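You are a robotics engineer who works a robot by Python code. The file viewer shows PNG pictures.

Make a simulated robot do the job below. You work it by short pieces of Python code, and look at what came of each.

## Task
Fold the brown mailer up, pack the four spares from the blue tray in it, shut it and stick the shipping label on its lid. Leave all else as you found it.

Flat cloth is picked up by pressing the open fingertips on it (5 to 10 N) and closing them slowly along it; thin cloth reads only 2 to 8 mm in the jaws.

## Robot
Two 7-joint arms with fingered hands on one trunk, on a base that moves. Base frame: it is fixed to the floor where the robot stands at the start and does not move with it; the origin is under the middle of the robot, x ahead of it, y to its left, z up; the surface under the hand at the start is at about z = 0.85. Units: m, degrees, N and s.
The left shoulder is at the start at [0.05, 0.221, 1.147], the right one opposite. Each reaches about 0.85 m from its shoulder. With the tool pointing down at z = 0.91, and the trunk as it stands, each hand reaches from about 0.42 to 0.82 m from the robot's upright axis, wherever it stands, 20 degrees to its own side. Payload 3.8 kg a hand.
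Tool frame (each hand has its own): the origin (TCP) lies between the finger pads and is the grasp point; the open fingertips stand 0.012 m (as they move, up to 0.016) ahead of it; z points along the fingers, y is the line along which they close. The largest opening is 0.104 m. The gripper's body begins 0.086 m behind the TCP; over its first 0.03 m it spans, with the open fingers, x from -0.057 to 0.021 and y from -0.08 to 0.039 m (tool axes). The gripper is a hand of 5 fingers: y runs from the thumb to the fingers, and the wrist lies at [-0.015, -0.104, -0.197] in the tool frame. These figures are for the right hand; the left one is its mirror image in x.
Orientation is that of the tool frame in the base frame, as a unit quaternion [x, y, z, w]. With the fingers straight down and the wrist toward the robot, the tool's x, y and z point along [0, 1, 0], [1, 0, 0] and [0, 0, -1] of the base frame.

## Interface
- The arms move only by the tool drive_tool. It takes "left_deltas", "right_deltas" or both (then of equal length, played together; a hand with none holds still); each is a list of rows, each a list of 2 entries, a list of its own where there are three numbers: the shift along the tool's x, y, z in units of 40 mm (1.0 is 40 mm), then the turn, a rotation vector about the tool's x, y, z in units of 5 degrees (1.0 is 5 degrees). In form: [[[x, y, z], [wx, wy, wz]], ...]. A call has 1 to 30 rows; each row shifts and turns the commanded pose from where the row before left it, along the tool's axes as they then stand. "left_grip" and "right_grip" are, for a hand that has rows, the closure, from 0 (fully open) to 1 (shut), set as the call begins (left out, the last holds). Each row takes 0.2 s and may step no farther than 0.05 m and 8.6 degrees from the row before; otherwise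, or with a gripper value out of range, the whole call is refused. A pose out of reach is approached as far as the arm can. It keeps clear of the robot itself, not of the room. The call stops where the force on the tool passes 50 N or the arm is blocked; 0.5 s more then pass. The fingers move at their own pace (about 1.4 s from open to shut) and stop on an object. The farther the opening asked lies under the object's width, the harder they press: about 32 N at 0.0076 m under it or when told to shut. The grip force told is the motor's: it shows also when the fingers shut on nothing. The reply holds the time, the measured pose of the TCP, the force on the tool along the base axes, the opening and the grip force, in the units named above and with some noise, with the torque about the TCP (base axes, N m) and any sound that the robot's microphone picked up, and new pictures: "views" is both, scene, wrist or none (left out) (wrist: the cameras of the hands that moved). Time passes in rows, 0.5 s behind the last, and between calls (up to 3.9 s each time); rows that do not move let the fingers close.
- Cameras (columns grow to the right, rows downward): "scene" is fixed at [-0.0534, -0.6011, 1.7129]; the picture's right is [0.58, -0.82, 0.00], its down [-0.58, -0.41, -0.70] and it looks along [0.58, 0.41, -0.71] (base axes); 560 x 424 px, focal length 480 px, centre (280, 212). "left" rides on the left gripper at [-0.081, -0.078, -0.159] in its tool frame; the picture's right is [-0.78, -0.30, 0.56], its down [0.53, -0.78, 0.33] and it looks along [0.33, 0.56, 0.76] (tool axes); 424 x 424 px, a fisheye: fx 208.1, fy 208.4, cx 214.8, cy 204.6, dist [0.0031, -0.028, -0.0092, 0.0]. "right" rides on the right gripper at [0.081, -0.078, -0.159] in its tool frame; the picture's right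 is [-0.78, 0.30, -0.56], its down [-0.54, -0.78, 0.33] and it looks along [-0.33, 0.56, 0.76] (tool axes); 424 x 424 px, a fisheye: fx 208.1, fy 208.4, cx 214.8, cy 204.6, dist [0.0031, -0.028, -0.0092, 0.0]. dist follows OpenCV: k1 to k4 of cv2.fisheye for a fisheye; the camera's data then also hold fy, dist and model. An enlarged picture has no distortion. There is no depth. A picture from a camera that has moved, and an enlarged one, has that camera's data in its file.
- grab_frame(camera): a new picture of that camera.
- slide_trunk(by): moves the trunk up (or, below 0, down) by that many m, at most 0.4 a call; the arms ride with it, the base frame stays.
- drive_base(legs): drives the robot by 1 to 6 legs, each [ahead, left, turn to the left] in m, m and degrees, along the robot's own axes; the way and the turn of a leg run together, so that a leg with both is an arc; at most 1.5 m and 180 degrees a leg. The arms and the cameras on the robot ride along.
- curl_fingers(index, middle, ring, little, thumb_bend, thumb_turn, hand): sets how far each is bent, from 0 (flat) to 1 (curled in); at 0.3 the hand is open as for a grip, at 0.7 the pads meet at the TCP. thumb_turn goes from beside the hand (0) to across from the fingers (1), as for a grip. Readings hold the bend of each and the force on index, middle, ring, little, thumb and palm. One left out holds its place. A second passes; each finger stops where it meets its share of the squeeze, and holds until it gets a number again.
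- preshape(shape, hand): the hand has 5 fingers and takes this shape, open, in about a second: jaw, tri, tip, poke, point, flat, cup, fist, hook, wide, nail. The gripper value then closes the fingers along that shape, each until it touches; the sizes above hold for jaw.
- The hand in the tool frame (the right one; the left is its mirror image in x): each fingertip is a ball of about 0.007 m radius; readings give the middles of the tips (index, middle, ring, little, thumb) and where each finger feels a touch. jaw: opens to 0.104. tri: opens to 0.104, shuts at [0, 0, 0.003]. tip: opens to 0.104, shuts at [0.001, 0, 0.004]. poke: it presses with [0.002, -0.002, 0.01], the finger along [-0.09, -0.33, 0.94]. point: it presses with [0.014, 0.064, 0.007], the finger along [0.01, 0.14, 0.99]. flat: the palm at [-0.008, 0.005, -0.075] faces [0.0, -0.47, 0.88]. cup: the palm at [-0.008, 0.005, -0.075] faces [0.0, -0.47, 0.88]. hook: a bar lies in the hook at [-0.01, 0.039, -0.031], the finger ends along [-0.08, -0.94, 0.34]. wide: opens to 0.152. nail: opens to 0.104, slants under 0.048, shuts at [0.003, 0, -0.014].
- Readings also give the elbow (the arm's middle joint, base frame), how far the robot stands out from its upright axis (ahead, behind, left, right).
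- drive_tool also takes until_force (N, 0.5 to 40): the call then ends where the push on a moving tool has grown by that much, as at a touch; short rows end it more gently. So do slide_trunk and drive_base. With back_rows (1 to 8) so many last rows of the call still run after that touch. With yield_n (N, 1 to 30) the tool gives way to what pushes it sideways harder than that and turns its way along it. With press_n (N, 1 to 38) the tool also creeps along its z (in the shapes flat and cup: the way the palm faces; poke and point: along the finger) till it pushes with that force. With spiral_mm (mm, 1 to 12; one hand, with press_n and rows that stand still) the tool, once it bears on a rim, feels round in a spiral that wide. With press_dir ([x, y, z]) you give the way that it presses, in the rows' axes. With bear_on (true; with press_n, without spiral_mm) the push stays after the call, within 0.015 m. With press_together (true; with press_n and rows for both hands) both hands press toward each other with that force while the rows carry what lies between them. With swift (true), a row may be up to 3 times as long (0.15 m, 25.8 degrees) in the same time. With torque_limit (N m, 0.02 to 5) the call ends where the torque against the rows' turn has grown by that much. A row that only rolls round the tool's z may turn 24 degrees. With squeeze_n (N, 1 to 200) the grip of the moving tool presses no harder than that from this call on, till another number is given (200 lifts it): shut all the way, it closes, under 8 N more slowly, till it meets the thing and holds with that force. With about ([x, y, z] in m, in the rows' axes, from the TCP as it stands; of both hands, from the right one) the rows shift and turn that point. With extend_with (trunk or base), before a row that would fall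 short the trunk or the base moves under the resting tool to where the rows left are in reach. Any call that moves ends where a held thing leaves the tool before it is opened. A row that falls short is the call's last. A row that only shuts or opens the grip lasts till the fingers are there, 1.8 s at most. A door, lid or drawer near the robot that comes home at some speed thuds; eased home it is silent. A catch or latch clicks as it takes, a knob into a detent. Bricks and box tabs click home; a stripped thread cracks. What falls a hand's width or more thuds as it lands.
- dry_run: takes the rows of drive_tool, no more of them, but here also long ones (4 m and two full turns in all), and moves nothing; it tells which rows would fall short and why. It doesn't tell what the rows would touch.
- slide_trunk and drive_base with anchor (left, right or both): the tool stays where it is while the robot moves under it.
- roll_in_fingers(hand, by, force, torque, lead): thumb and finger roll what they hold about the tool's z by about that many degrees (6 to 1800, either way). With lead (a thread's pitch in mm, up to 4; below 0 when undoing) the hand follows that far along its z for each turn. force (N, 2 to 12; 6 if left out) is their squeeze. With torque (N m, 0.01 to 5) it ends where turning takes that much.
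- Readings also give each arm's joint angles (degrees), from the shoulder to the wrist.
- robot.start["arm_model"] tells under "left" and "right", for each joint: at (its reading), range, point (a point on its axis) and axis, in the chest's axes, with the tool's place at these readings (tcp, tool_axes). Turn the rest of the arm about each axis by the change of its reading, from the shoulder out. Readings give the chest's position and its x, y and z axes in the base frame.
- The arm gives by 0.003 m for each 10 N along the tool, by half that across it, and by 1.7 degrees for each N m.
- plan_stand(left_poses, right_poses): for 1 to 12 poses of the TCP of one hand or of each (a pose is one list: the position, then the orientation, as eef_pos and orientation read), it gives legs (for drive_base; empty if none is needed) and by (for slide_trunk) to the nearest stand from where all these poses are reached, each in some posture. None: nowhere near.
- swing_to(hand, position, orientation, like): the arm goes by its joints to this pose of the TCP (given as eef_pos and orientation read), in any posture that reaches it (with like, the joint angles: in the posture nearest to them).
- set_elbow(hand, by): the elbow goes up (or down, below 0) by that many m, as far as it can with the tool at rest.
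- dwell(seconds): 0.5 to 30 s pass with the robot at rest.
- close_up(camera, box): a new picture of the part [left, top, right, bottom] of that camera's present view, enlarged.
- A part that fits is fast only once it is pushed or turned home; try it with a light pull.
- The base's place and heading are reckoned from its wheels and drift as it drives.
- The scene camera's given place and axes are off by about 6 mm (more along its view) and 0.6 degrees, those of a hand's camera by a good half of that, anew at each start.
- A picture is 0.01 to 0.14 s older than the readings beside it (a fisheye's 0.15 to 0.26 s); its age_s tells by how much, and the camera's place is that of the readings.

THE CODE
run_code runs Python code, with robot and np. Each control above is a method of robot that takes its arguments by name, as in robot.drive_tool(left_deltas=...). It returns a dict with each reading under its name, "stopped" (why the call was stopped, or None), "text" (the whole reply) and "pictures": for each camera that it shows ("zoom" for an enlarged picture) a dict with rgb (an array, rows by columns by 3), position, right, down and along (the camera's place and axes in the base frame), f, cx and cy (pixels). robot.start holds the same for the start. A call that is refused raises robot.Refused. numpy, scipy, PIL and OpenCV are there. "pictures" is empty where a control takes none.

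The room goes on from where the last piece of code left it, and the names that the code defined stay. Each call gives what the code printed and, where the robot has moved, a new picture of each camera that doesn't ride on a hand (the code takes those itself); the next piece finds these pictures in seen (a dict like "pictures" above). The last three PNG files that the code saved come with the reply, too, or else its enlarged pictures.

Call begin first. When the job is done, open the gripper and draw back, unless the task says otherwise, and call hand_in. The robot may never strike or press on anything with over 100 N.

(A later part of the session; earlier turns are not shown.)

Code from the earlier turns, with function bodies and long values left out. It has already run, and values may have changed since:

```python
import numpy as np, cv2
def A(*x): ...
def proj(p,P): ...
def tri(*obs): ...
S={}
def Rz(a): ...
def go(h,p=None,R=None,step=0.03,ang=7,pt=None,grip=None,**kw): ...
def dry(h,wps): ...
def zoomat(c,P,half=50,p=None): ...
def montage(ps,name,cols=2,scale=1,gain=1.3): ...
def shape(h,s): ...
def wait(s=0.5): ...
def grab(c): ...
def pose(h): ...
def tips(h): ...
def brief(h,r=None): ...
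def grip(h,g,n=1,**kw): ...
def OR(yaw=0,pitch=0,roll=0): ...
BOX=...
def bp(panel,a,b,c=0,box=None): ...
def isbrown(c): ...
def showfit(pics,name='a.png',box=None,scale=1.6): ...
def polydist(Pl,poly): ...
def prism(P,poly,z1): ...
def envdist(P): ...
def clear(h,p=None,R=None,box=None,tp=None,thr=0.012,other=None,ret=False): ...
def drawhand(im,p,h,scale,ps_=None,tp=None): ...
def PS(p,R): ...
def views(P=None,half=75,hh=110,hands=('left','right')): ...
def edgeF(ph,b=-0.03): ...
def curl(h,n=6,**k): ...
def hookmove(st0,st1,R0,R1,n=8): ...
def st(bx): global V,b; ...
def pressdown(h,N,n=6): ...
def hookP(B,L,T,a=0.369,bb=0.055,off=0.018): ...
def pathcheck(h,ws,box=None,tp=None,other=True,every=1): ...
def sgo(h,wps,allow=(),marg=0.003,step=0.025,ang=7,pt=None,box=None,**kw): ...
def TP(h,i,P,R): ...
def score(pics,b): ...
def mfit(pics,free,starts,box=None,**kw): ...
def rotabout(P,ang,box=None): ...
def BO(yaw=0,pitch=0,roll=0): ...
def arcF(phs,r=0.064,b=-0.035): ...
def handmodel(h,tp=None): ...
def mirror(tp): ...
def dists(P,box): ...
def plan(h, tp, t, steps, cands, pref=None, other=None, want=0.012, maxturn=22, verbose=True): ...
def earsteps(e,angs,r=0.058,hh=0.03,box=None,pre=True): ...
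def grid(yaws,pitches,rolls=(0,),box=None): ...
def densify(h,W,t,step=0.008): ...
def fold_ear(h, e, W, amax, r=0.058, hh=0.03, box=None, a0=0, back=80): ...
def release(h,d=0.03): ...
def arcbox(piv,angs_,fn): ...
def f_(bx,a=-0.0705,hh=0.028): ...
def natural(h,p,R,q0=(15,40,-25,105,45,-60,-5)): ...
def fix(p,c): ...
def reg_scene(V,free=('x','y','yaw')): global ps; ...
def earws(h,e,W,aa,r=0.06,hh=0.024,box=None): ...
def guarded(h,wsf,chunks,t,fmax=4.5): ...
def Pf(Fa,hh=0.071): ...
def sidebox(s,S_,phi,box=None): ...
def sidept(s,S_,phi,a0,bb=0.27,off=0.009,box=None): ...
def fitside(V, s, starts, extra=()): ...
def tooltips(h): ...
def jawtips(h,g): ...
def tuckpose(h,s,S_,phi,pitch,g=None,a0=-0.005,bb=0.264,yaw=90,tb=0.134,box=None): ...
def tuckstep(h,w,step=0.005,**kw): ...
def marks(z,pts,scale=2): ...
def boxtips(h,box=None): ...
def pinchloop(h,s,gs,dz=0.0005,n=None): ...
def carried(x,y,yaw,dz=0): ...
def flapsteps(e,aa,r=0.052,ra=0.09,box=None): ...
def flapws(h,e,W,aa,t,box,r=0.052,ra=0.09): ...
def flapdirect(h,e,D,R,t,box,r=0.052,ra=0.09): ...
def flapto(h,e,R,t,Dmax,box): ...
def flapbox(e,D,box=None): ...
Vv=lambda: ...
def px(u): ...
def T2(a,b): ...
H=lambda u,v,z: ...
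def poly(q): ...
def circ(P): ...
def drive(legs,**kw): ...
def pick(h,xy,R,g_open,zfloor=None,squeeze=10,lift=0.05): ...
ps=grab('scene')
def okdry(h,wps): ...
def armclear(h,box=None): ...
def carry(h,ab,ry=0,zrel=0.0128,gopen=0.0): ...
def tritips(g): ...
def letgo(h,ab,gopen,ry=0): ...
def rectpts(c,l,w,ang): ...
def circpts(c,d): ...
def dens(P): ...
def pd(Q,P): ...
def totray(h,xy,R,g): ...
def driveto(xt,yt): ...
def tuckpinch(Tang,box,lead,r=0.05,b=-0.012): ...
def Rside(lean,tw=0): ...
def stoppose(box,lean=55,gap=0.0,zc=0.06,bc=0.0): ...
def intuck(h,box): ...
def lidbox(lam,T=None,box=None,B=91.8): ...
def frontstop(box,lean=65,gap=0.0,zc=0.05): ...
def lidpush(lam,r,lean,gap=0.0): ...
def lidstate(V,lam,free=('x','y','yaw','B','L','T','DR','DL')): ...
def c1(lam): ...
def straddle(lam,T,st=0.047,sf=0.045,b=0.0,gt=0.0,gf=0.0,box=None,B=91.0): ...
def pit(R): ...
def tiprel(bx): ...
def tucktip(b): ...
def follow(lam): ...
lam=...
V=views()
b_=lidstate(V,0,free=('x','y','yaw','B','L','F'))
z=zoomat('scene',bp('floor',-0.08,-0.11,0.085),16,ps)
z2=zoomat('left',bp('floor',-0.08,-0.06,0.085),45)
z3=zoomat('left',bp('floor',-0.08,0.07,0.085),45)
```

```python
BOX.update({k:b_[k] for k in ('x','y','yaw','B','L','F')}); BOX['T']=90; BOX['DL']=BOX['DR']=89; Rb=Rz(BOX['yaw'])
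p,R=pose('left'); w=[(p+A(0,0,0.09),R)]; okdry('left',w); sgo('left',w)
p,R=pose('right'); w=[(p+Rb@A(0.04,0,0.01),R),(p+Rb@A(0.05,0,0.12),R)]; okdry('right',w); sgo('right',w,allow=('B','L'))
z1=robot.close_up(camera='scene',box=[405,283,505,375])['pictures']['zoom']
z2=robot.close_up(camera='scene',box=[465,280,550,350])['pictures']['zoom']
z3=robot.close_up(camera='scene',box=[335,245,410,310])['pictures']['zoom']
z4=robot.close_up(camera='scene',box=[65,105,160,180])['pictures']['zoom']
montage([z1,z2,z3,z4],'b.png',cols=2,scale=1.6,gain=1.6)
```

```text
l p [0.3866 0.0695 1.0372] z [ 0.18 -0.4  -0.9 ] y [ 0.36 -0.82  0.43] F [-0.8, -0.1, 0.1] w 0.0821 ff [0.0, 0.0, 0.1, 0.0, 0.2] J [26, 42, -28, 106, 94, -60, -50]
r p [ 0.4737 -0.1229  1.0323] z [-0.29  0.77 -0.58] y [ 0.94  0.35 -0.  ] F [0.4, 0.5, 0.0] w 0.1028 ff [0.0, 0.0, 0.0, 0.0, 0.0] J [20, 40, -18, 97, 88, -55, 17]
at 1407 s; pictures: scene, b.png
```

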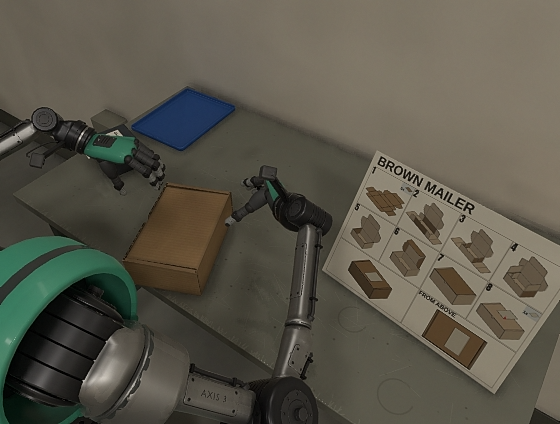

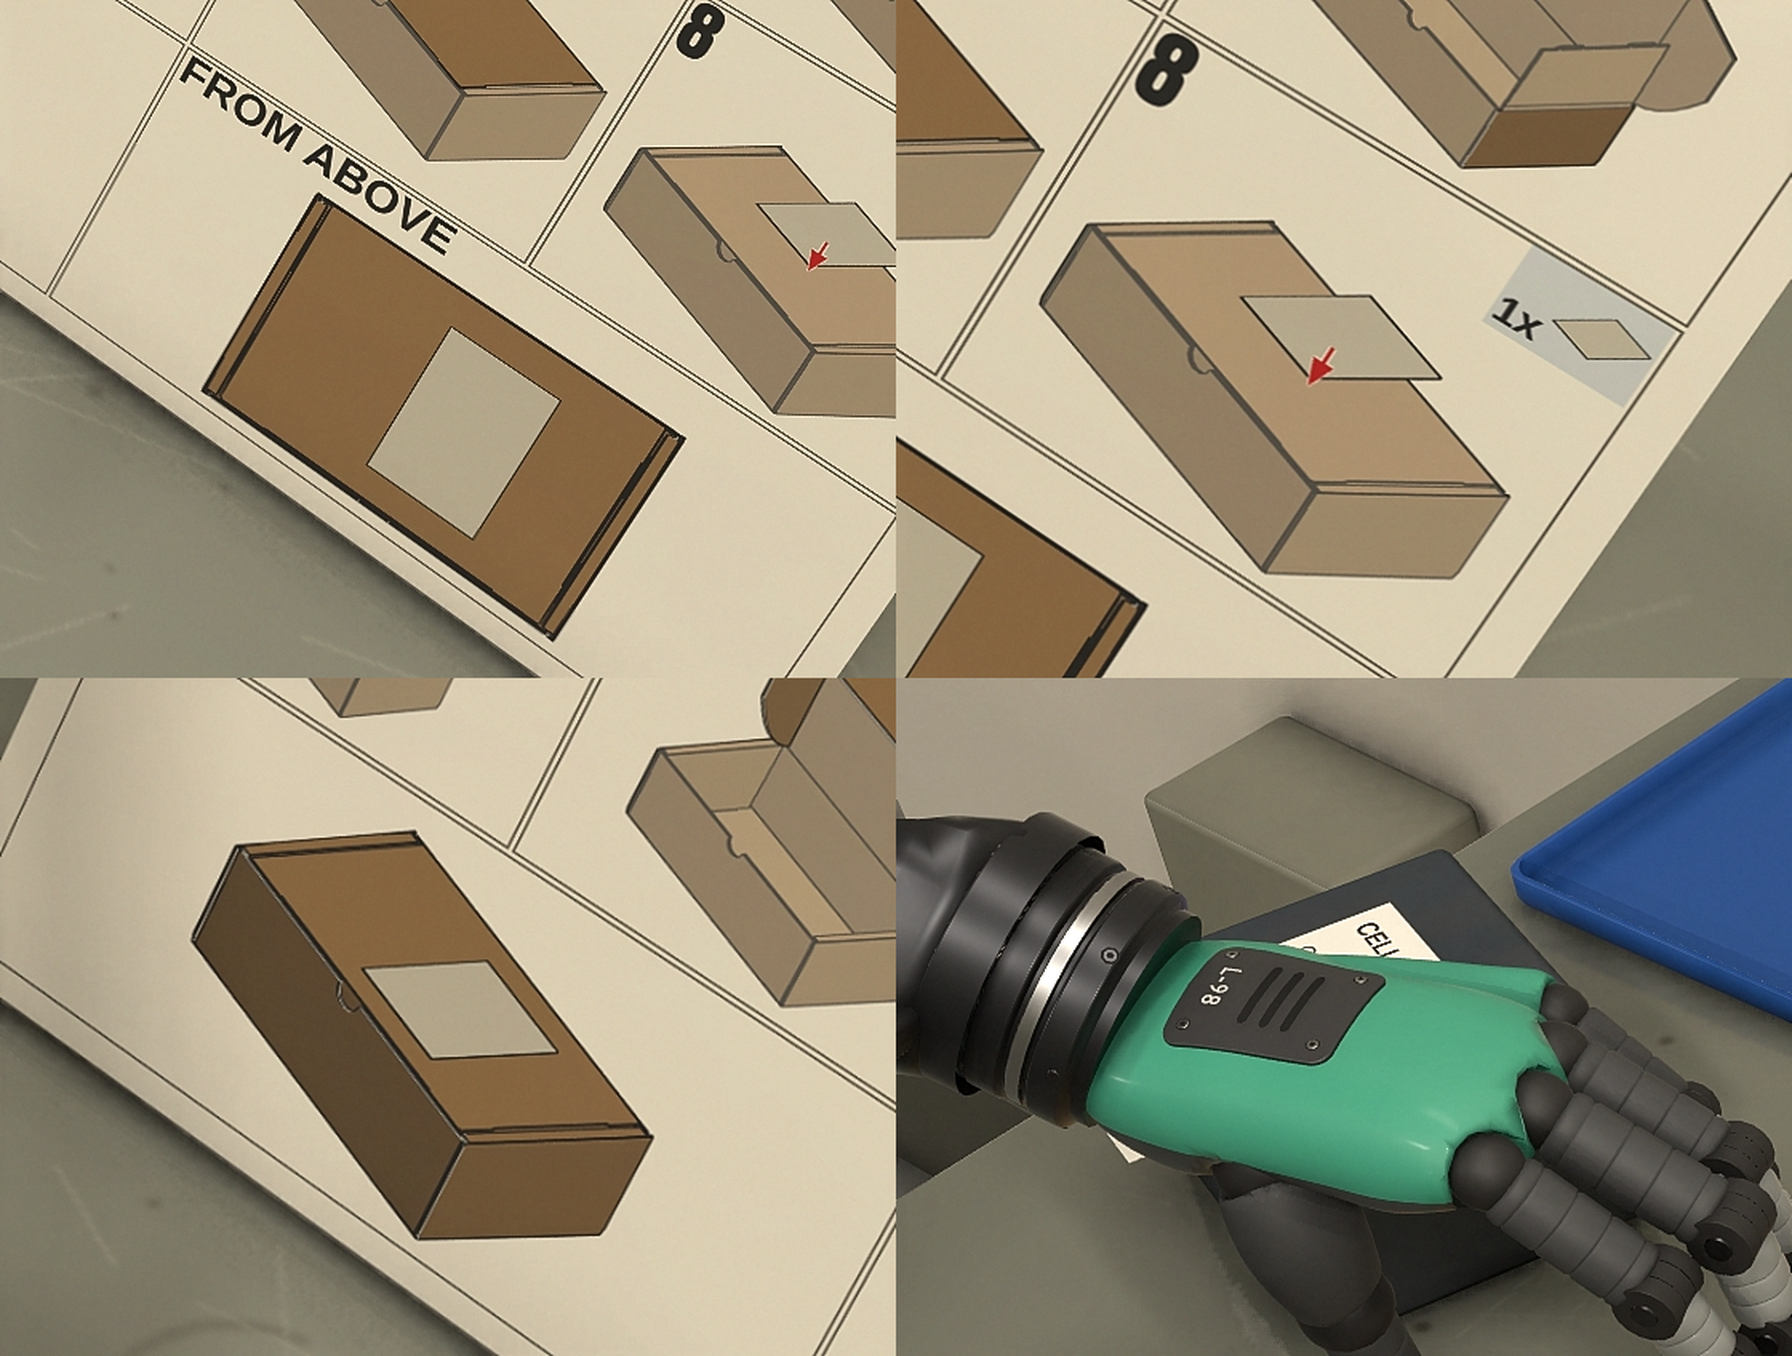

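```python
import cv2
srcp=np.float32([[319,194],[686,438],[554,640],[202,390]]); dst=np.float32([[0.0815,0.126],[0.0815,-0.126],[-0.0815,-0.126],[-0.0815,0.126]])
H=cv2.getPerspectiveTransform(srcp,dst)
lab=cv2.perspectiveTransform(np.float32([[[452,327],[561,401],[474,540],[366,464]]]),H)[0]
print(lab.round(4),lab.mean(0).round(4))
print(S['base'] if 'base' in S else [k for k in S if not k.startswith(('left','right'))])
for yaw,pitch,P in [(-14,20,(0.40,0.38,1.08)),(-14,45,(0.42,0.38,1.05)),(-30,30,(0.42,0.36,1.06)),(0,30,(0.42,0.36,1.06))]:
    print(yaw,pitch,dry('left',[(A(*P),OR(yaw,pitch))]).split('\n')[0])
```

```text
[[ 0.0561  0.0177]
 [ 0.0556 -0.0573]
 [-0.0569 -0.058 ]
 [-0.0568  0.0182]] [-0.0005 -0.0199]
['stopped', 'time_s', 'trunk travel left (down, up)', 'robot x, y, heading', 'stands out', 'chest position', 'chest axes', 'arm_model', 'text', 'stopped in row 13 (left hand)', 'stopped in row 3 (right hand)', 'stopped in row 9 (left hand)', 'stopped in row 9 (right hand)', 'stopped in row 4 (left hand)', 'heard', 'stopped in row 3 (left hand)', 'stopped in row 8 (left hand)', 'stopped in row 7 (left hand)', 'stopped in row 10 (left hand)', 'stopped in row 6 (left hand)', 'stopped in row 11 (left hand)']
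-14 20 every row is in reach
-14 45 every row is in reach
-30 30 every row is in reach
0 30 every row is in reach
at 1407 s; pictures: scene
```

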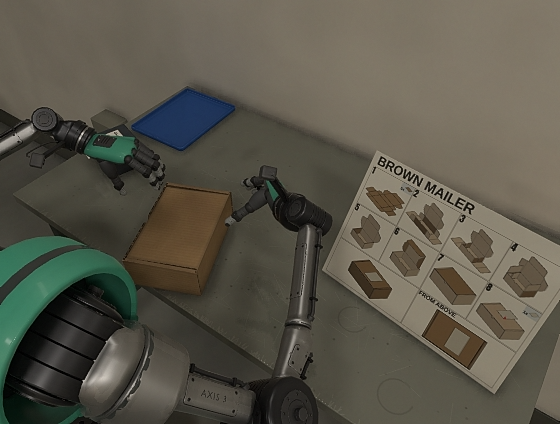

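```python
shape('left','jaw'); grip('left',0.3,2)
w=[(A(0.42,0.20,1.08),OR(-45,25)),(A(0.44,0.36,1.05),OR(-14,25))]
okdry('left',w); sgo('left',w); wait(0.6)
Lc=A(0.515,0.395,0.922)
v1=grab('left'); z1=zoomat('left',Lc,60)
zs=zoomat('scene',Lc,35,ps)
montage([v1,z1,zs],'b.png',cols=2,scale=1.7,gain=1.1)
```

```text
l p [0.388  0.069  1.0364] z [ 0.18 -0.4  -0.9 ] y [ 0.36 -0.82  0.44] F [-0.5, -0.6, 0.5] w 0.0711 ff [0.1, 0.1, 0.0, 0.1, 0.0] J [26, 42, -28, 106, 94, -60, -50]
l p [0.4382 0.3586 1.0487] z [ 0.41 -0.11 -0.91] y [ 0.88 -0.22  0.42] F [0.4, -0.1, 0.2] w 0.071 ff [0.0, 0.0, 0.0, 0.0, 0.0] J [8, 61, -6, 100, 81, -36, -21]
at 1413 s; pictures: scene, b.png
```

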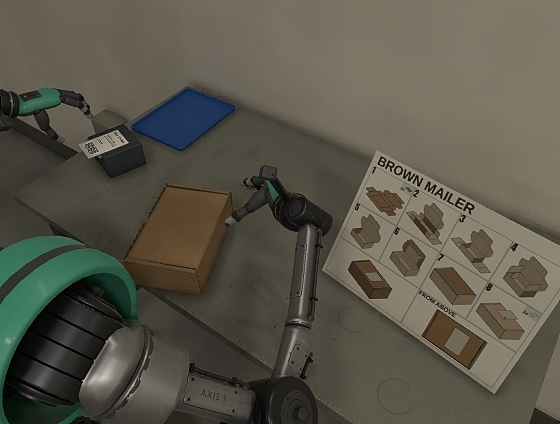

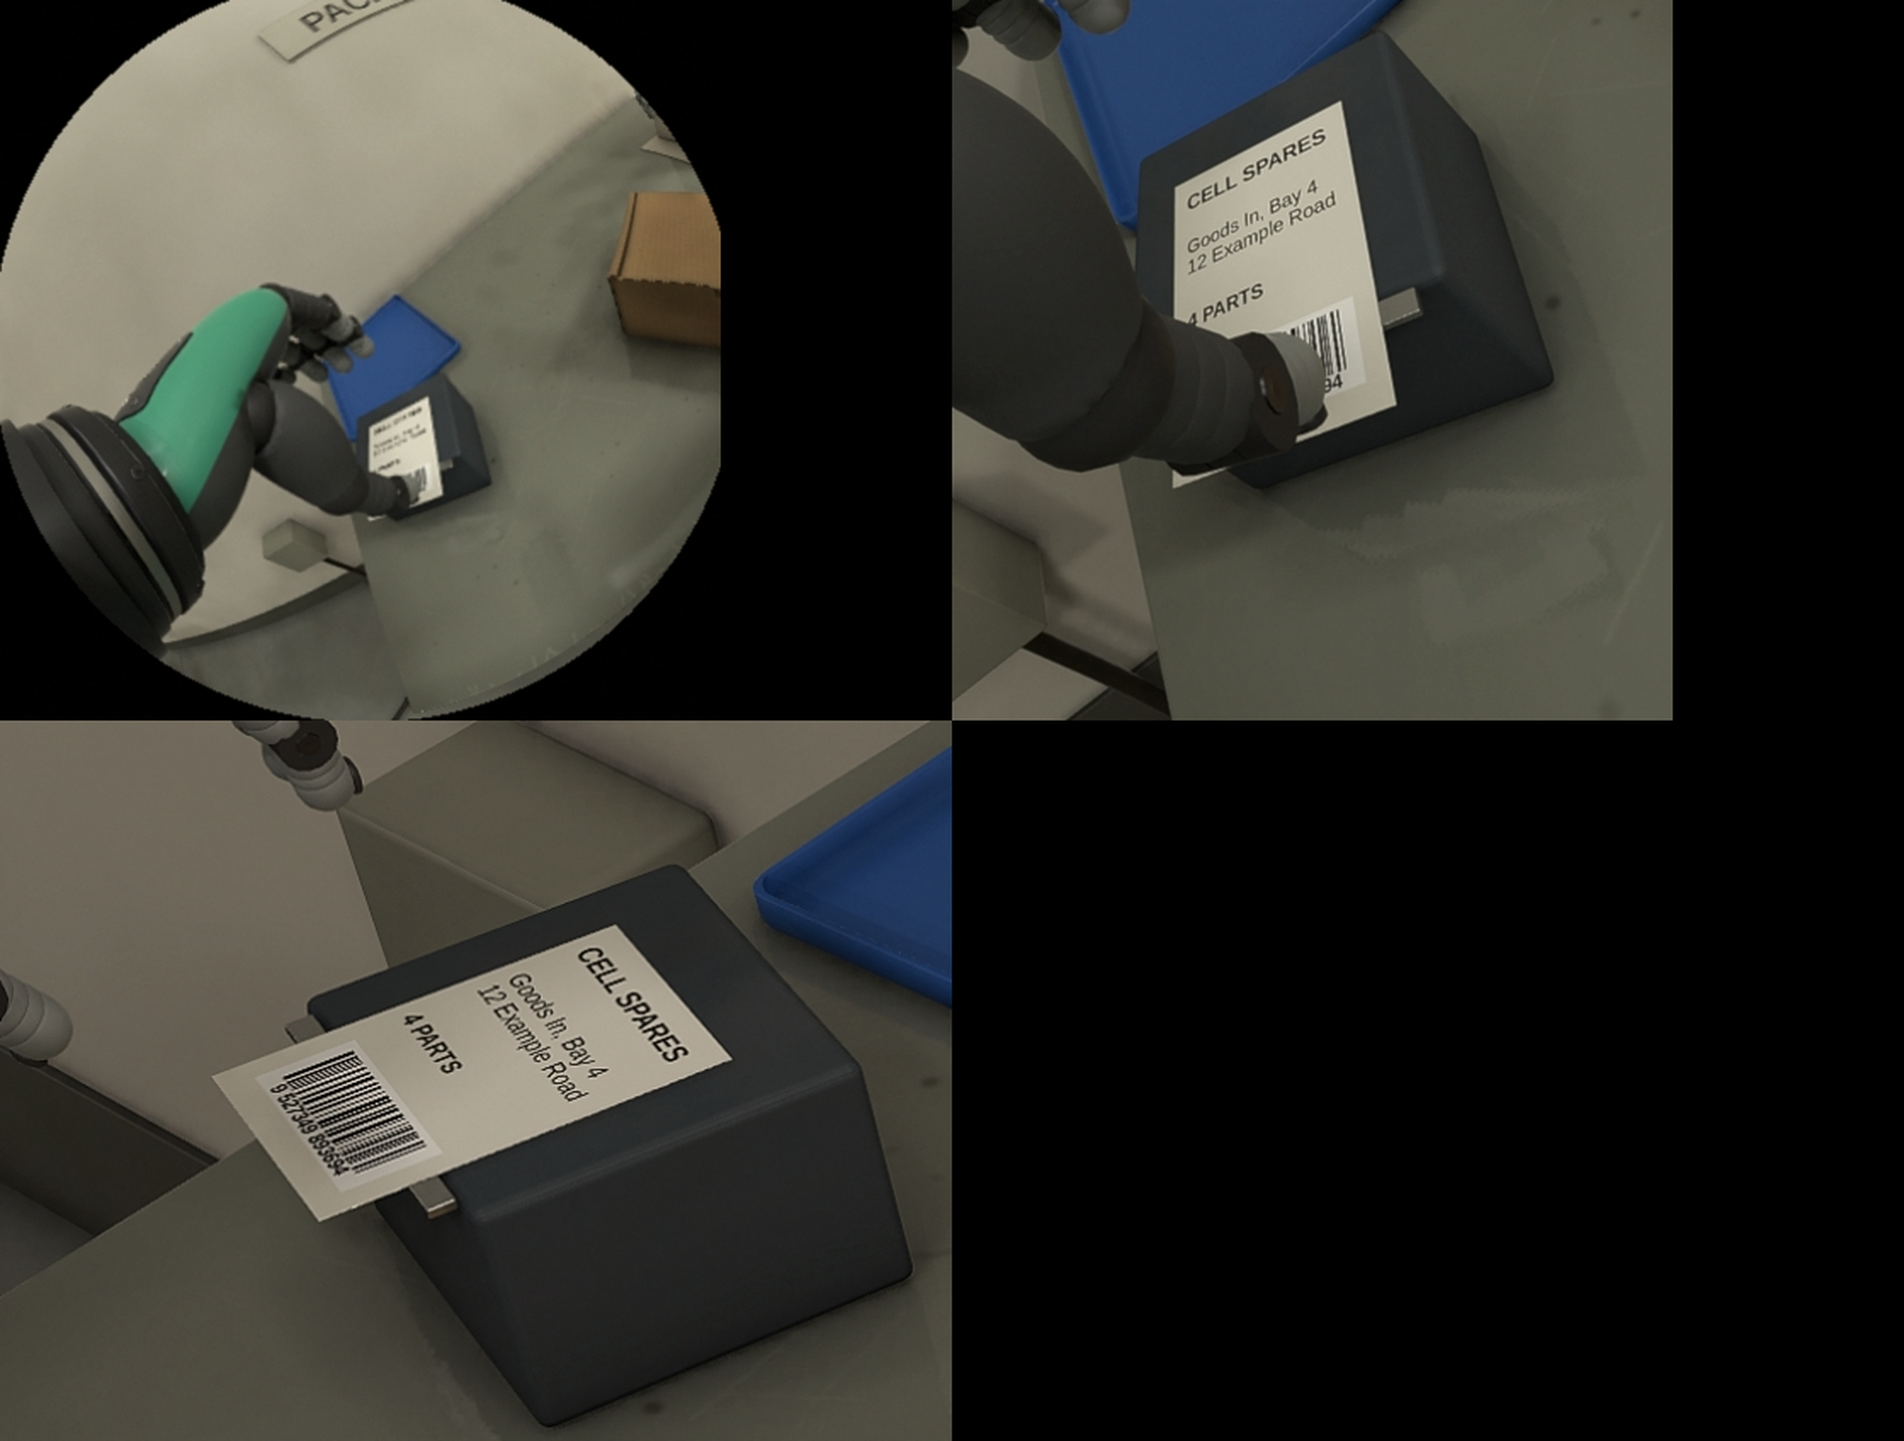

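```python
w=[(A(0.47,0.44,1.02),OR(-14,25))]
okdry('left',w); sgo('left',w); wait(0.6)
z2=zoomat('left',Lc,70)
w=[(A(0.40,0.40,0.99),OR(-14,65))]
okdry('left',w); sgo('left',w); wait(0.6)
z3=zoomat('left',Lc,60); v3=grab('left')
montage([z2,z3,v3],'b.png',cols=2,scale=2,gain=1.2)
```

```text
l p [0.4713 0.4393 1.0161] z [ 0.41 -0.1  -0.9 ] y [ 0.88 -0.22  0.43] F [0.1, 0.1, -1.2] w 0.071 ff [0.0, 0.0, 0.0, 0.0, 0.1] J [23, 52, -9, 75, 92, -44, -46]
l p [0.3996 0.4009 0.9907] z [ 0.88 -0.21 -0.42] y [ 0.41 -0.1   0.91] F [0.3, -1.0, -0.5] w 0.071 ff [0.0, 0.1, 0.1, 0.0, 0.0] J [0, 20, 27, 78, 127, -54, -104]
at 1417 s; pictures: scene, b.png
```

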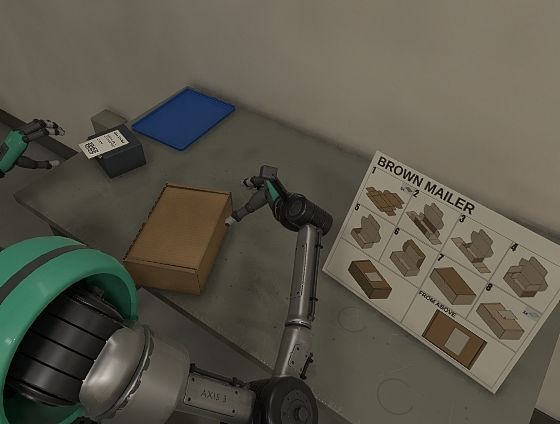

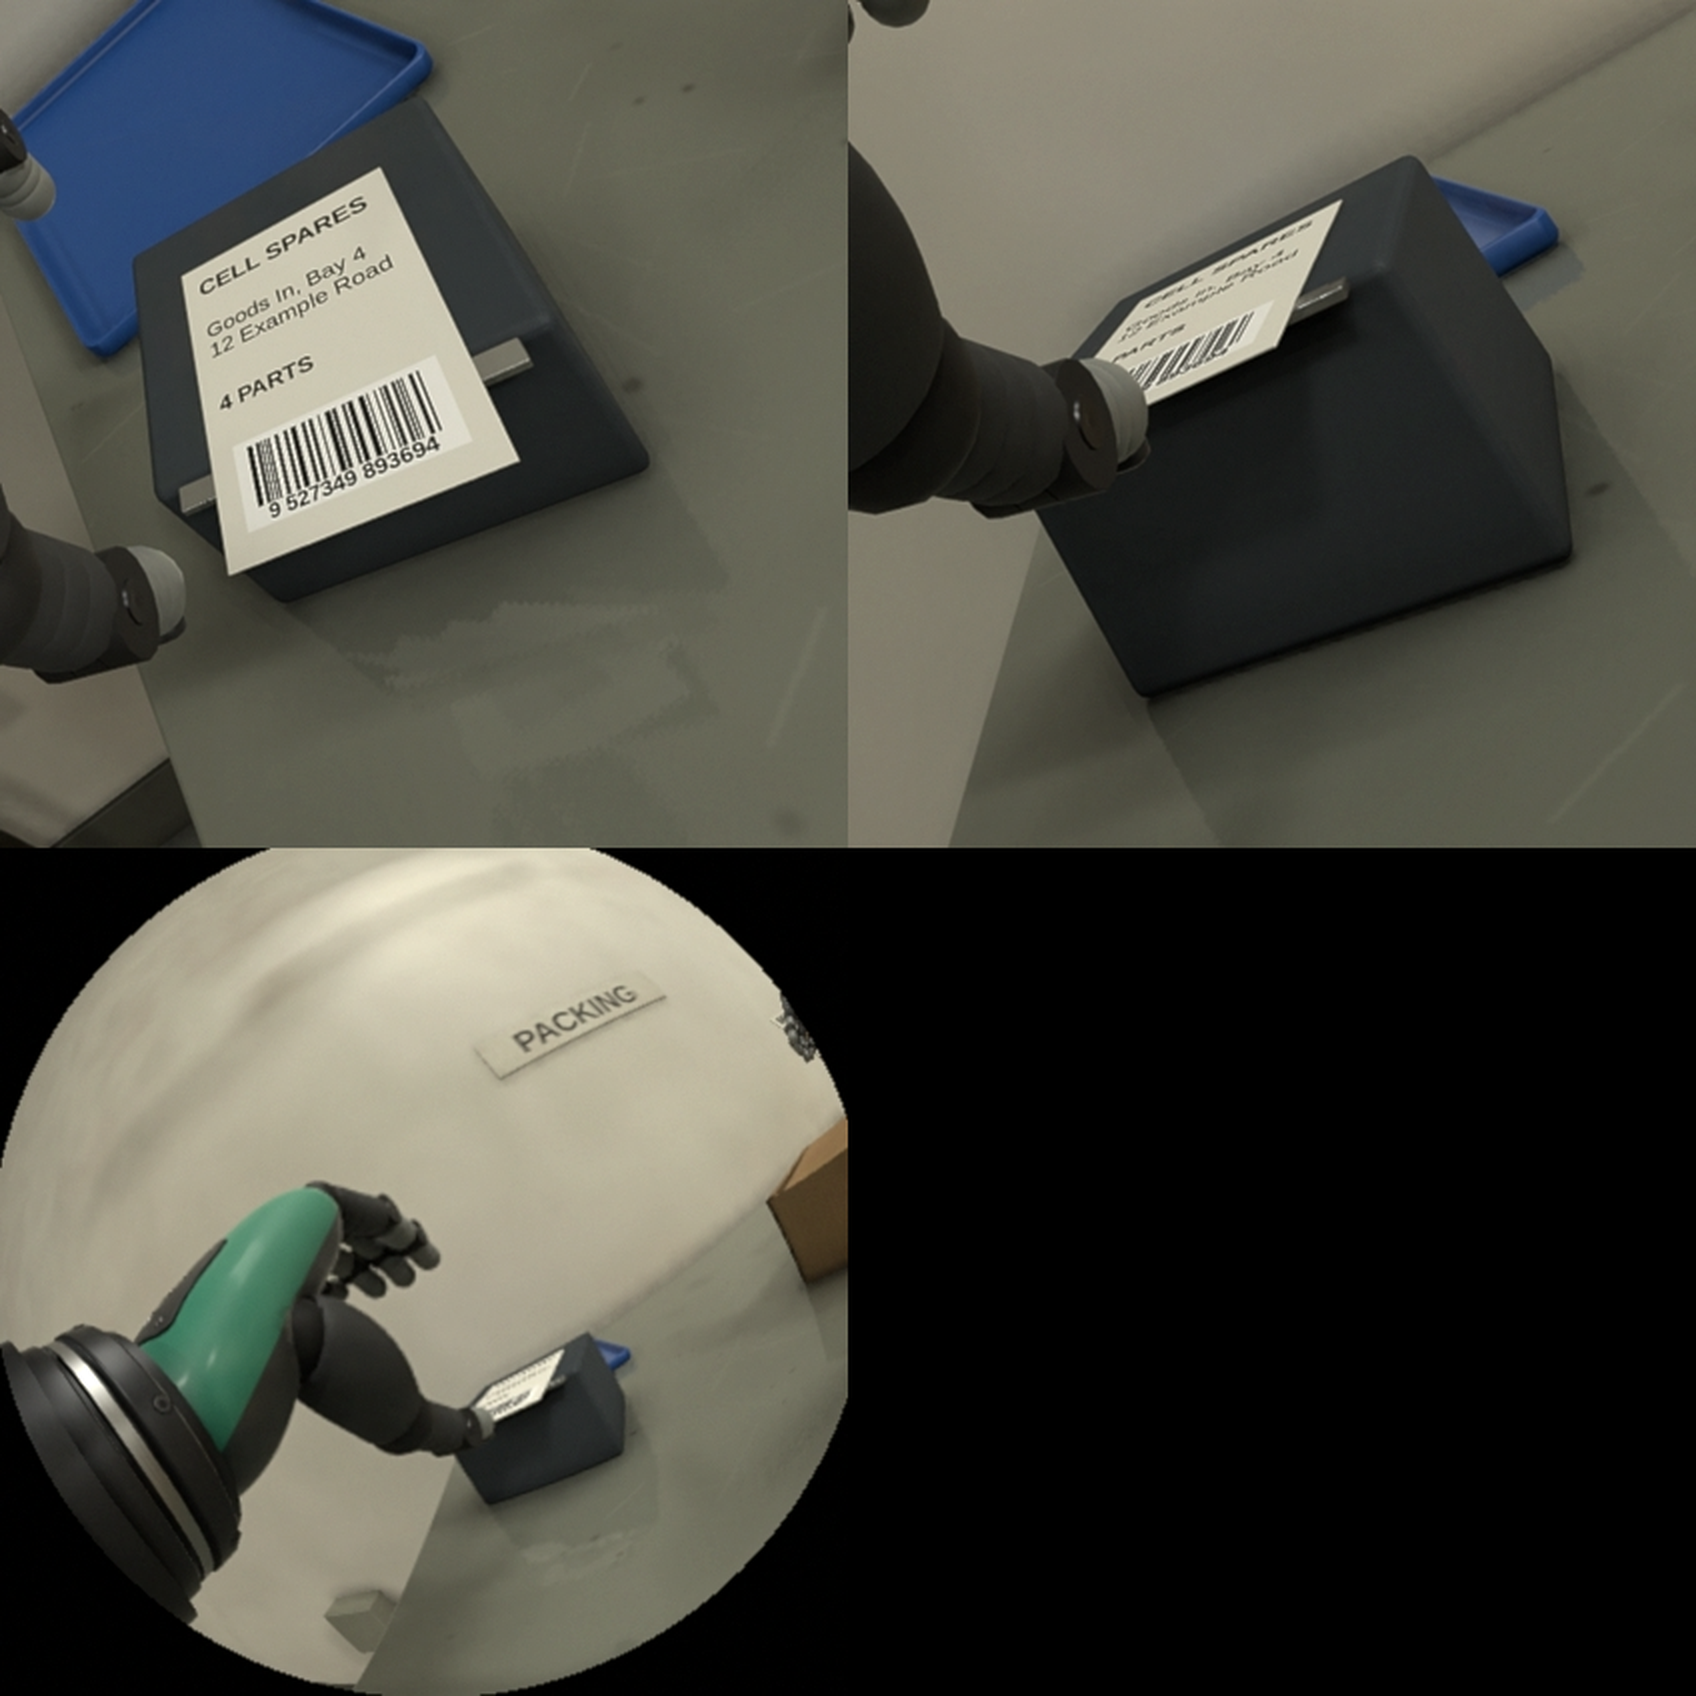

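```python
def px(u,v,s,ox=0,oy=0): return ((u-ox+0.5)/s-0.5,(v-oy+0.5)/s-0.5)
obs={'FL':[(z1,*px(1175,187,1.7,952)),(z2,*px(181,275,2)),(zs,*px(616,925,1.7,0,721))],
 'FR':[(z1,*px(1341,101,1.7,952)),(z2,*px(381,167,2)),(z3,*px(1342,199,2,848)),(zs,*px(732,1060,1.7,0,721))],
 'NR':[(z1,*px(1396,405,1.7,952)),(z2,*px(519,461,2)),(z3,*px(1277,346,2,848)),(zs,*px(320,1221,1.7,0,721))],
 'NL':[(z1,*px(1173,488,1.7,952)),(z2,*px(229,576,2)),(zs,*px(212,1077,1.7,0,721))],
 'barR':[(z1,*px(1421,310,1.7,952)),(z2,*px(532,361,2)),(z3,*px(1349,286,2,848)),(zs,*px(430,1211,1.7,0,721))],
 'dispNRb':[(z1,*px(1553,383,1.7,952)),(z2,*px(650,467,2)),(z3,*px(1572,558,2,848)),(zs,*px(547,1428,1.7,0,721))]}
LAB={}
for k,o in obs.items():
    a=tri(*o); b=tri(*o[:-1]); print(k,a,b); LAB[k]=a[0] if isinstance(a,tuple) else a
```

```text
FL (array([0.5813, 0.4136, 0.9285]), array([0.0027, 0.0013, 0.0031])) (array([0.59  , 0.4156, 0.9237]), array([0.0011, 0.0011]))
FR (array([0.5603, 0.3436, 0.9269]), array([0.0026, 0.0008, 0.0009, 0.0032])) (array([0.5625, 0.3438, 0.9268]), array([0.0013, 0.0014, 0.0004]))
NR (array([0.4544, 0.3778, 0.926 ]), array([0.0027, 0.0011, 0.0009, 0.0041])) (array([0.4563, 0.3781, 0.9263]), array([0.001 , 0.0012, 0.0002]))
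NL (array([0.4756, 0.448 , 0.9273]), array([0.0033, 0.0012, 0.0042])) (array([0.4802, 0.4498, 0.9249]), array([0.0013, 0.0013]))
barR (array([0.4734, 0.3589, 0.925 ]), array([0.0026, 0.0012, 0.0008, 0.0034])) (array([0.4753, 0.359 , 0.9251]), array([0.0011, 0.0015, 0.0007]))
dispNRb (array([0.4804, 0.3489, 0.8528]), array([0.0025, 0.0007, 0.0015, 0.0043])) (array([0.4815, 0.3491, 0.8538]), array([0.0011, 0.0011, 0.0001]))
at 1417 s; pictures: none, as the robot has not moved
```

```python
N0=A(0.4662,0.4130,0.9258); LY=-17.8; Lu=Rz(LY)@A(1,0,0); Lv=Rz(LY)@A(0,1,0)
print([(j['at'],j['range']) for j in robot.start['arm_model']['left']['joints']] if 'joints' in robot.start['arm_model']['left'] else robot.start['arm_model']['left'])
tp=tritips(0.7); print(np.round(tp,4), np.round(tritips(1.0),4))
for p_ in (60,65,70,75,80):
    P=N0+0.010*Lu; R=OR(LY,p_)
    print(p_,dry('left',[(P-0.05*Lu,R),(P,R)]).split('\n')[0],'|',clear('left',P,R,tp=tp,thr=0.03))
Pt,r_,nm=handmodel('left',tp)
for n in sorted(set(nm)):
    i=[k for k in range(len(nm)) if nm[k]==n]; print(n,Pt[i[0]].round(3),Pt[i[-1]].round(3),r_[i[0]].round(3))
```

```text
{'at': [24.24, 49.82, 25.49, 127.88, 58.77, -111.06, 15.56], 'range': [[-66.0, 170.0], [-23.0, 147.0], [-147.0, 147.0], [2.0, 144.0], [-164.0, 164.0], [-115.0, 115.0], [-172.0, 172.0]], 'point': [[0.0397, 0.152, 0.0002], [0.0397, 0.221, 0.0003], [0.0629, 0.2879, -0.0513], [0.1374, 0.4523, -0.1517], [0.196, 0.449, -0.0598], [0.2808, 0.3932, 0.1388], [0.3198, 0.3932, 0.1]], 'axis': [[0.0, -1.0, -0.0001], [0.9117, 0.0, 0.4108], [-0.265, -0.7641, 0.5882], [0.6757, -0.5823, -0.4521], [-0.3802, 0.2501, -0.8904], [-0.1898, -0.9634, -0.1895], [-0.7081, 0.0005, 0.7061]], 'slides': [False, False, False, False, False, False, False], 'tcp': [0.412, 0.3781, -0.0418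], 'tool_axes': [[0.0004, 1.0, -0.0004], [0.9901, -0.0003, 0.1405], [0.1405, -0.0005, -0.9901]]}
[[-0.009   0.0221  0.0045]
 [ 0.009   0.0221  0.0042]
 [ 0.0248 -0.007  -0.0549]
 [ 0.0365 -0.0091 -0.0611]
 [ 0.     -0.0236  0.0025]] [[-0.009   0.0065  0.0045]
 [ 0.009   0.0065  0.0042]
 [ 0.0248 -0.007  -0.0549]
 [ 0.0365 -0.0091 -0.0611]
 [ 0.     -0.008   0.0025]]
60 every row is in reach | disp:th3 -8,th2 8,idx3 10,mid3 10
65 every row is in reach | disp:th3 -8,th2 6,idx3 11,mid3 11 | table:wrist 24
70 left hand would fall short: row 2 (row 2: the arm is stretched; short by 0.017 m and 0.0 degrees; the last pose is in reach with the trunk moved by -0.1 m; with extend_with the robot looks for a place from which the rows are in reach) | disp:th3 -8,th2 4,idx3 12,mid3 12 | table:wrist 5,flange 22
75 left hand would fall short: row 1, 2 (row 1: the arm is stretched; short by 0.005 m and 1.0 degrees; the last pose is in reach with the trunk moved by -0.1 m; with extend_with the robot looks for a place from which the rows are in reach) | disp:th3 -8,th2 2,idx3 13,mid3 13 | table:wrist -14,flange 6,cam 20,camarm 21
80 left hand would fall short: row 1, 2 (row 1: the arm is stretched; short by 0.011 m and 2.0 degrees; the last pose is in reach with the trunk moved by -0.1 m; with extend_with the robot looks for a place from which the rows are in reach) | disp:th3 -8,th2 -1,idx3 14,mid3 14 | table:wrist -33,flange -9,camarm 3,cam 4
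cam [-0.085 -0.085 -0.17 ] [-0.085 -0.085 -0.17 ] 0.022
camarm [-0.    -0.095 -0.185] [-0.081 -0.085 -0.17 ] 0.012
flange [ 0.015 -0.055 -0.135] [ 0.015 -0.08  -0.165] 0.032
idx1 [-0.006  0.029 -0.081] [-0.008  0.035 -0.035] 0.009
idx2 [-0.008  0.035 -0.035] [-0.008  0.03  -0.01 ] 0.008
idx3 [-0.008  0.03  -0.01 ] [-0.009  0.022  0.005] 0.008
lit1 [ 0.042  0.018 -0.088] [ 0.038  0.021 -0.046] 0.009
lit2 [ 0.038  0.021 -0.046] [ 0.036 -0.002 -0.045] 0.008
lit3 [ 0.036 -0.002 -0.045] [ 0.036 -0.009 -0.061] 0.008
mid1 [ 0.011  0.033 -0.08 ] [ 0.01   0.047 -0.034] 0.009
mid2 [ 0.01   0.047 -0.034] [ 0.009  0.036 -0.007] 0.008
mid3 [ 0.009  0.036 -0.007] [0.009 0.022 0.004] 0.008
palm [-0.005  0.02  -0.088] [ 0.03  -0.045 -0.122] 0.015
ring1 [ 0.027  0.028 -0.083] [ 0.026  0.026 -0.037] 0.009
ring2 [ 0.026  0.026 -0.037] [ 0.025 -0.001 -0.038] 0.008
ring3 [ 0.025 -0.001 -0.038] [ 0.025 -0.007 -0.055] 0.008
th1 [-0.006 -0.026 -0.096] [-0.006 -0.035 -0.052] 0.016
th2 [-0.006 -0.035 -0.052] [-0.004 -0.033 -0.018] 0.01
th3 [-0.004 -0.033 -0.018] [-0.    -0.024  0.002] 0.009
wrist [ 0.04  -0.104 -0.197] [-0.01  -0.104 -0.197] 0.042
at 1417 s; pictures: scene
```

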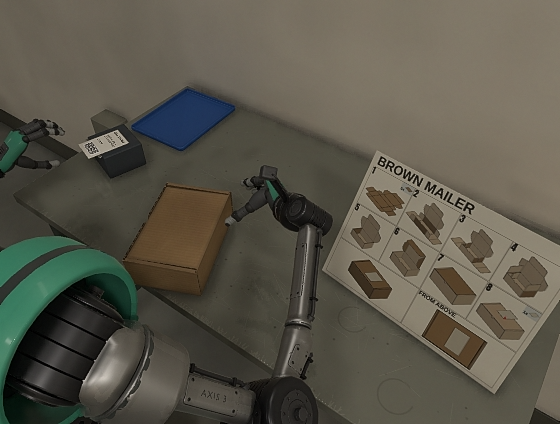

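```python
shape('left','tri'); grip('left',0.6,3,squeeze_n=200)
RG=OR(LY,65); PG=N0+0.011*Lu+A(0,0,0.001)
w=[(PG-0.045*Lu+A(0,0,0.02),RG),(PG-0.035*Lu,RG)]
okdry('left',w+[(PG,RG)])
sgo('left',w,allow=('disp',),step=0.012,until_force=4); wait(0.6)
print(tips('left').round(4), S['left_elbow'])
z4=zoomat('left',N0,55); zs2=zoomat('scene',N0,35,ps); z5=zoomat('right',N0,30)
cor=[LAB[k] for k in ('FL','FR','NR','NL')]
montage([z4,zs2,z5,grab('left')],'b.png',cols=2,scale=1.7,gain=1.3)
```

```text
l p [0.3979 0.4002 0.9887] z [ 0.88 -0.22 -0.42] y [ 0.41 -0.1   0.91] F [0.6, 0.9, -0.2] w 0.0407 ff [0.0, 0.0, 0.2, 0.1, 0.0] J [0, 20, 27, 78, 127, -54, -104]
l p [0.443  0.4208 0.9251] z [ 0.86 -0.28 -0.43] y [ 0.41 -0.13  0.91] F [0.1, -0.2, -0.3] w 0.0412 ff [0.0, 0.0, 0.0, 0.1, 0.0] J [21, 24, 23, 40, 126, -70, -118]
[[0.4553 0.4084 0.9481]
 [0.4602 0.4251 0.9482]
 [0.3991 0.4607 0.9423]
 [0.3982 0.4725 0.9442]
 [0.4343 0.4228 0.8975]] [0.0323, 0.2877, 1.0598]
at 1425 s; pictures: scene, b.png
```

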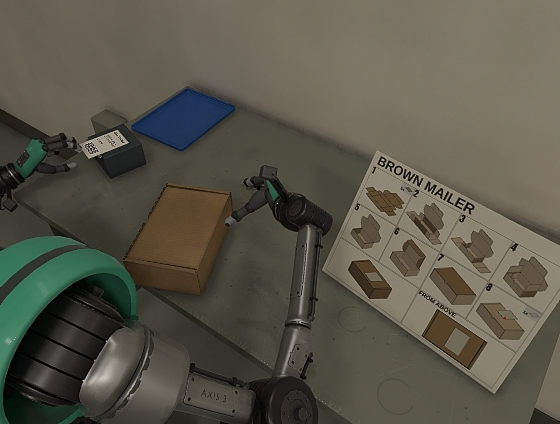

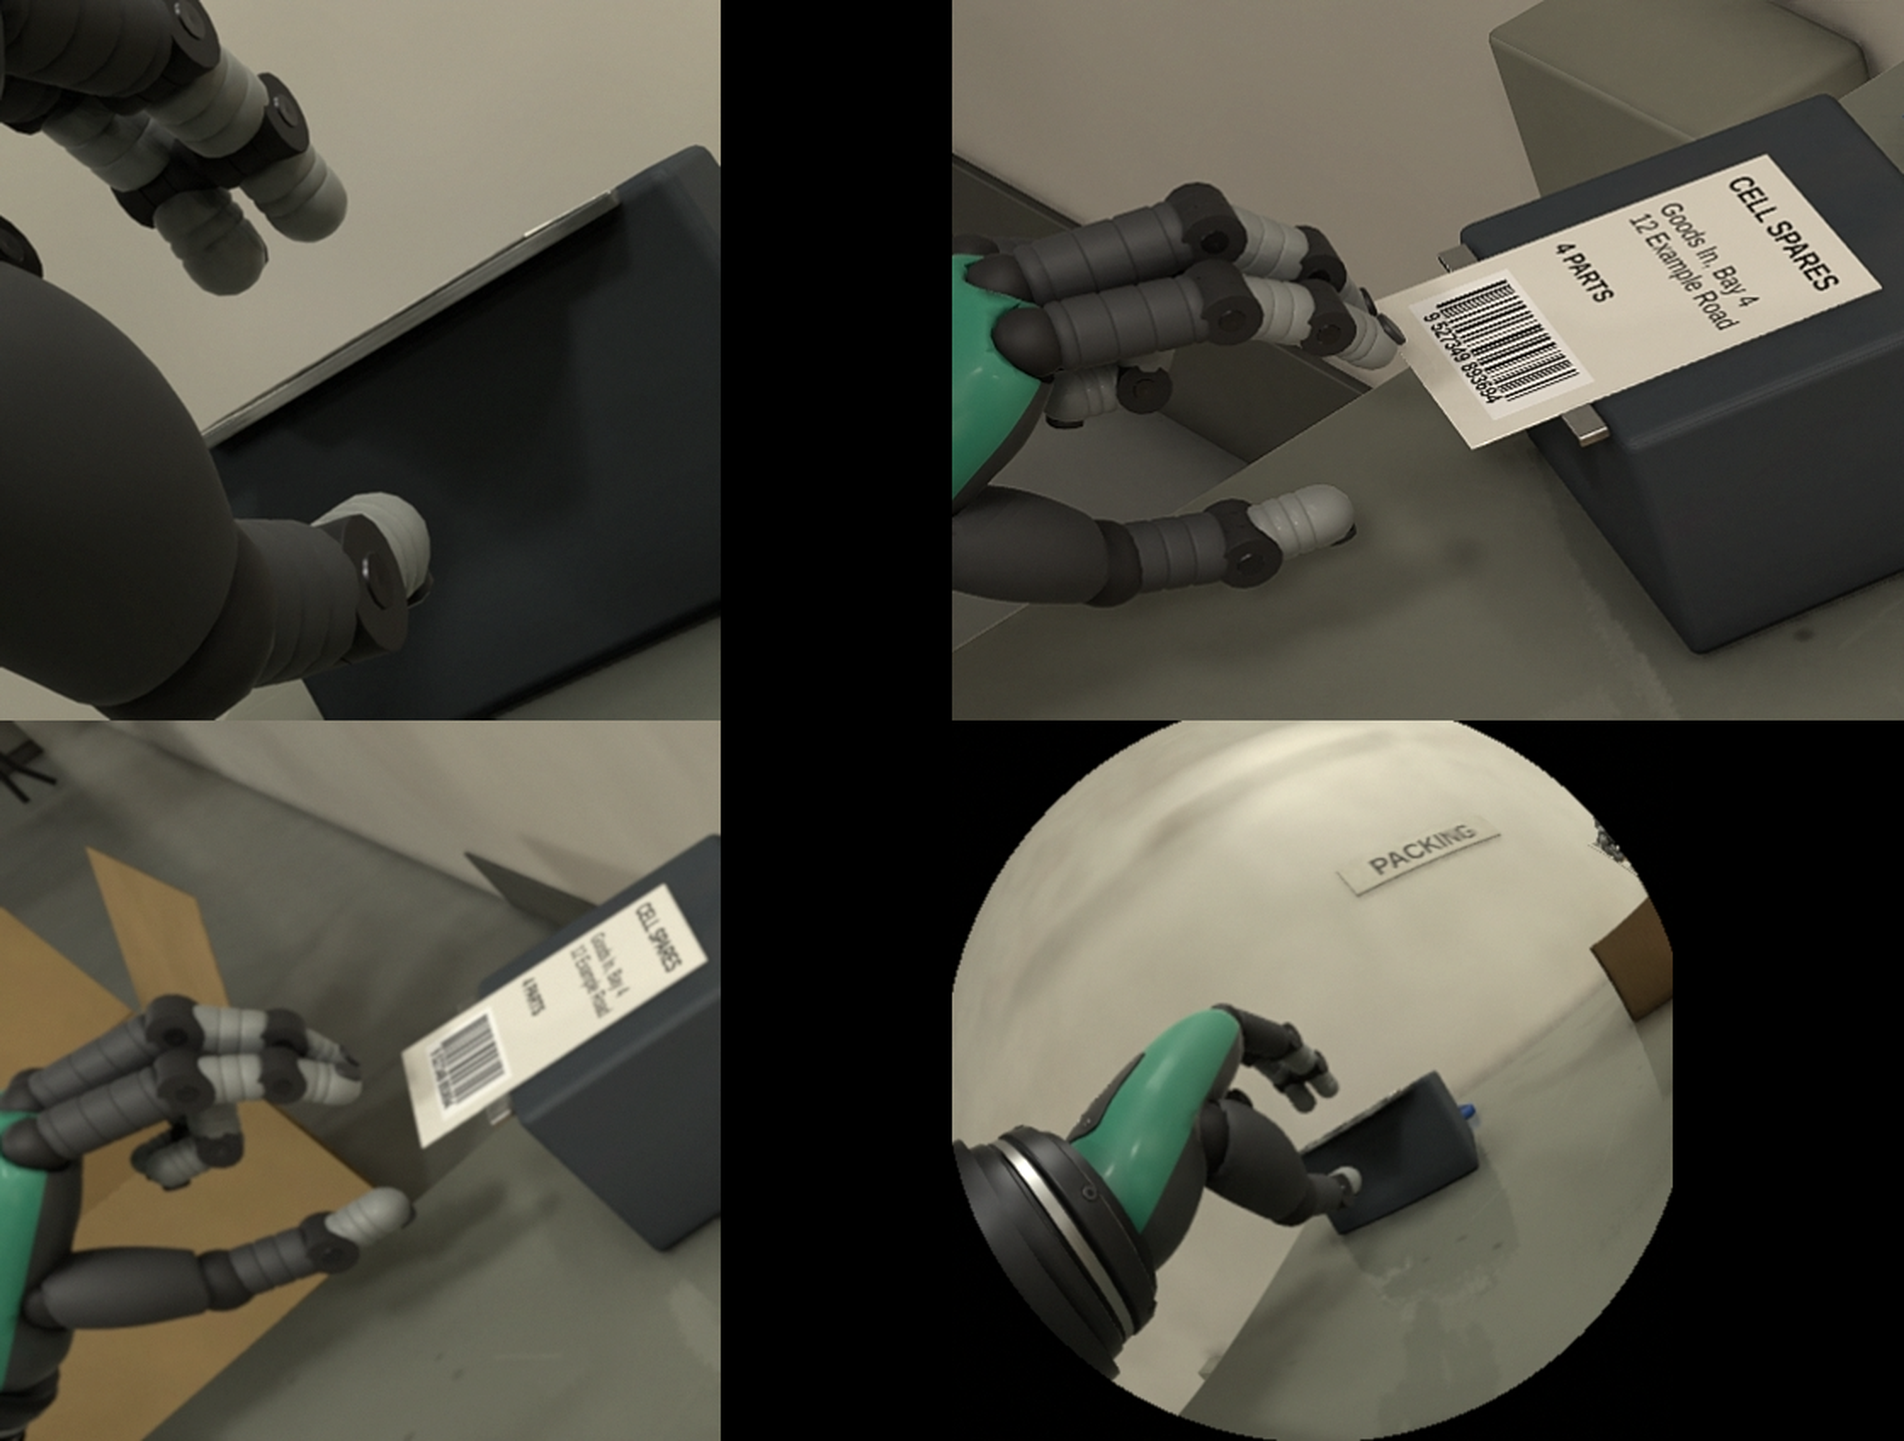

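```python
t=tips('left'); pts=[t[0],t[1],t[4]]+cor
for nm_,z,ox,oy in (('left',z4,0,0),('scene',zs2,952,0),('right',z5,0,721)):
    print(nm_,[tuple(np.round((np.ravel(proj(z,P))[:2]+0.5)*1.7+[ox,oy]).astype(int).tolist()) for P in pts],'mm/px',round(np.linalg.norm(A(*z['position'])-N0)/z['f']/1.7*1000,3))
print(z4['position'])
```

```text
left [(296, 204), (214, 258), (375, 555), (371, 319), (619, 176), (531, 223), (178, 429)] mm/px 0.171
scene [(1379, 319), (1354, 286), (1336, 494), (1769, 143), (1884, 276), (1478, 433), (1372, 291)] mm/px 0.284
right [(336, 1085), (332, 1064), (386, 1211), (649, 892), (696, 967), (416, 1154), (391, 1061)] mm/px 0.424
[0.254  0.3976 0.9224]
at 1425 s; pictures: none, as the robot has not moved
```

```python
go('left',PG,RG,step=0.007,until_force=3)
grip('left',0.85,4)
t=tips('left'); print(((t-N0)@np.c_[Lu,Lv,A(0,0,1)]).round(4))
z4=zoomat('left',N0,45); zs2=zoomat('scene',N0+0.03*Lu,30,ps); z5=zoomat('right',N0,20)
montage([z4,zs2,z5],'b.png',cols=2,scale=1.7,gain=1.3)
```

```text
l p [0.4781 0.4095 0.9274] z [ 0.86 -0.28 -0.42] y [ 0.4  -0.13  0.91] F [-1.0, -0.1, 0.5] w 0.0412 ff [0.1, 0.1, 0.0, 0.0, 0.0] J [30, 23, 21, 30, 124, -70, -122]
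l p [0.4778 0.41   0.9274] z [ 0.86 -0.27 -0.42] y [ 0.4  -0.12  0.91] F [1.4, 0.1, 0.0] w 0.0145 ff [0.0, 0.1, 0.0, 0.0, 0.1] J [30, 23, 21, 30, 124, -70, -122]
[[ 0.0216 -0.0085  0.014 ]
 [ 0.0217  0.0098  0.0137]
 [-0.0407  0.0253  0.0179]
 [-0.0472  0.0377  0.0202]
 [ 0.0079  0.0009 -0.0149]]
at 1428 s; pictures: scene, b.png
```

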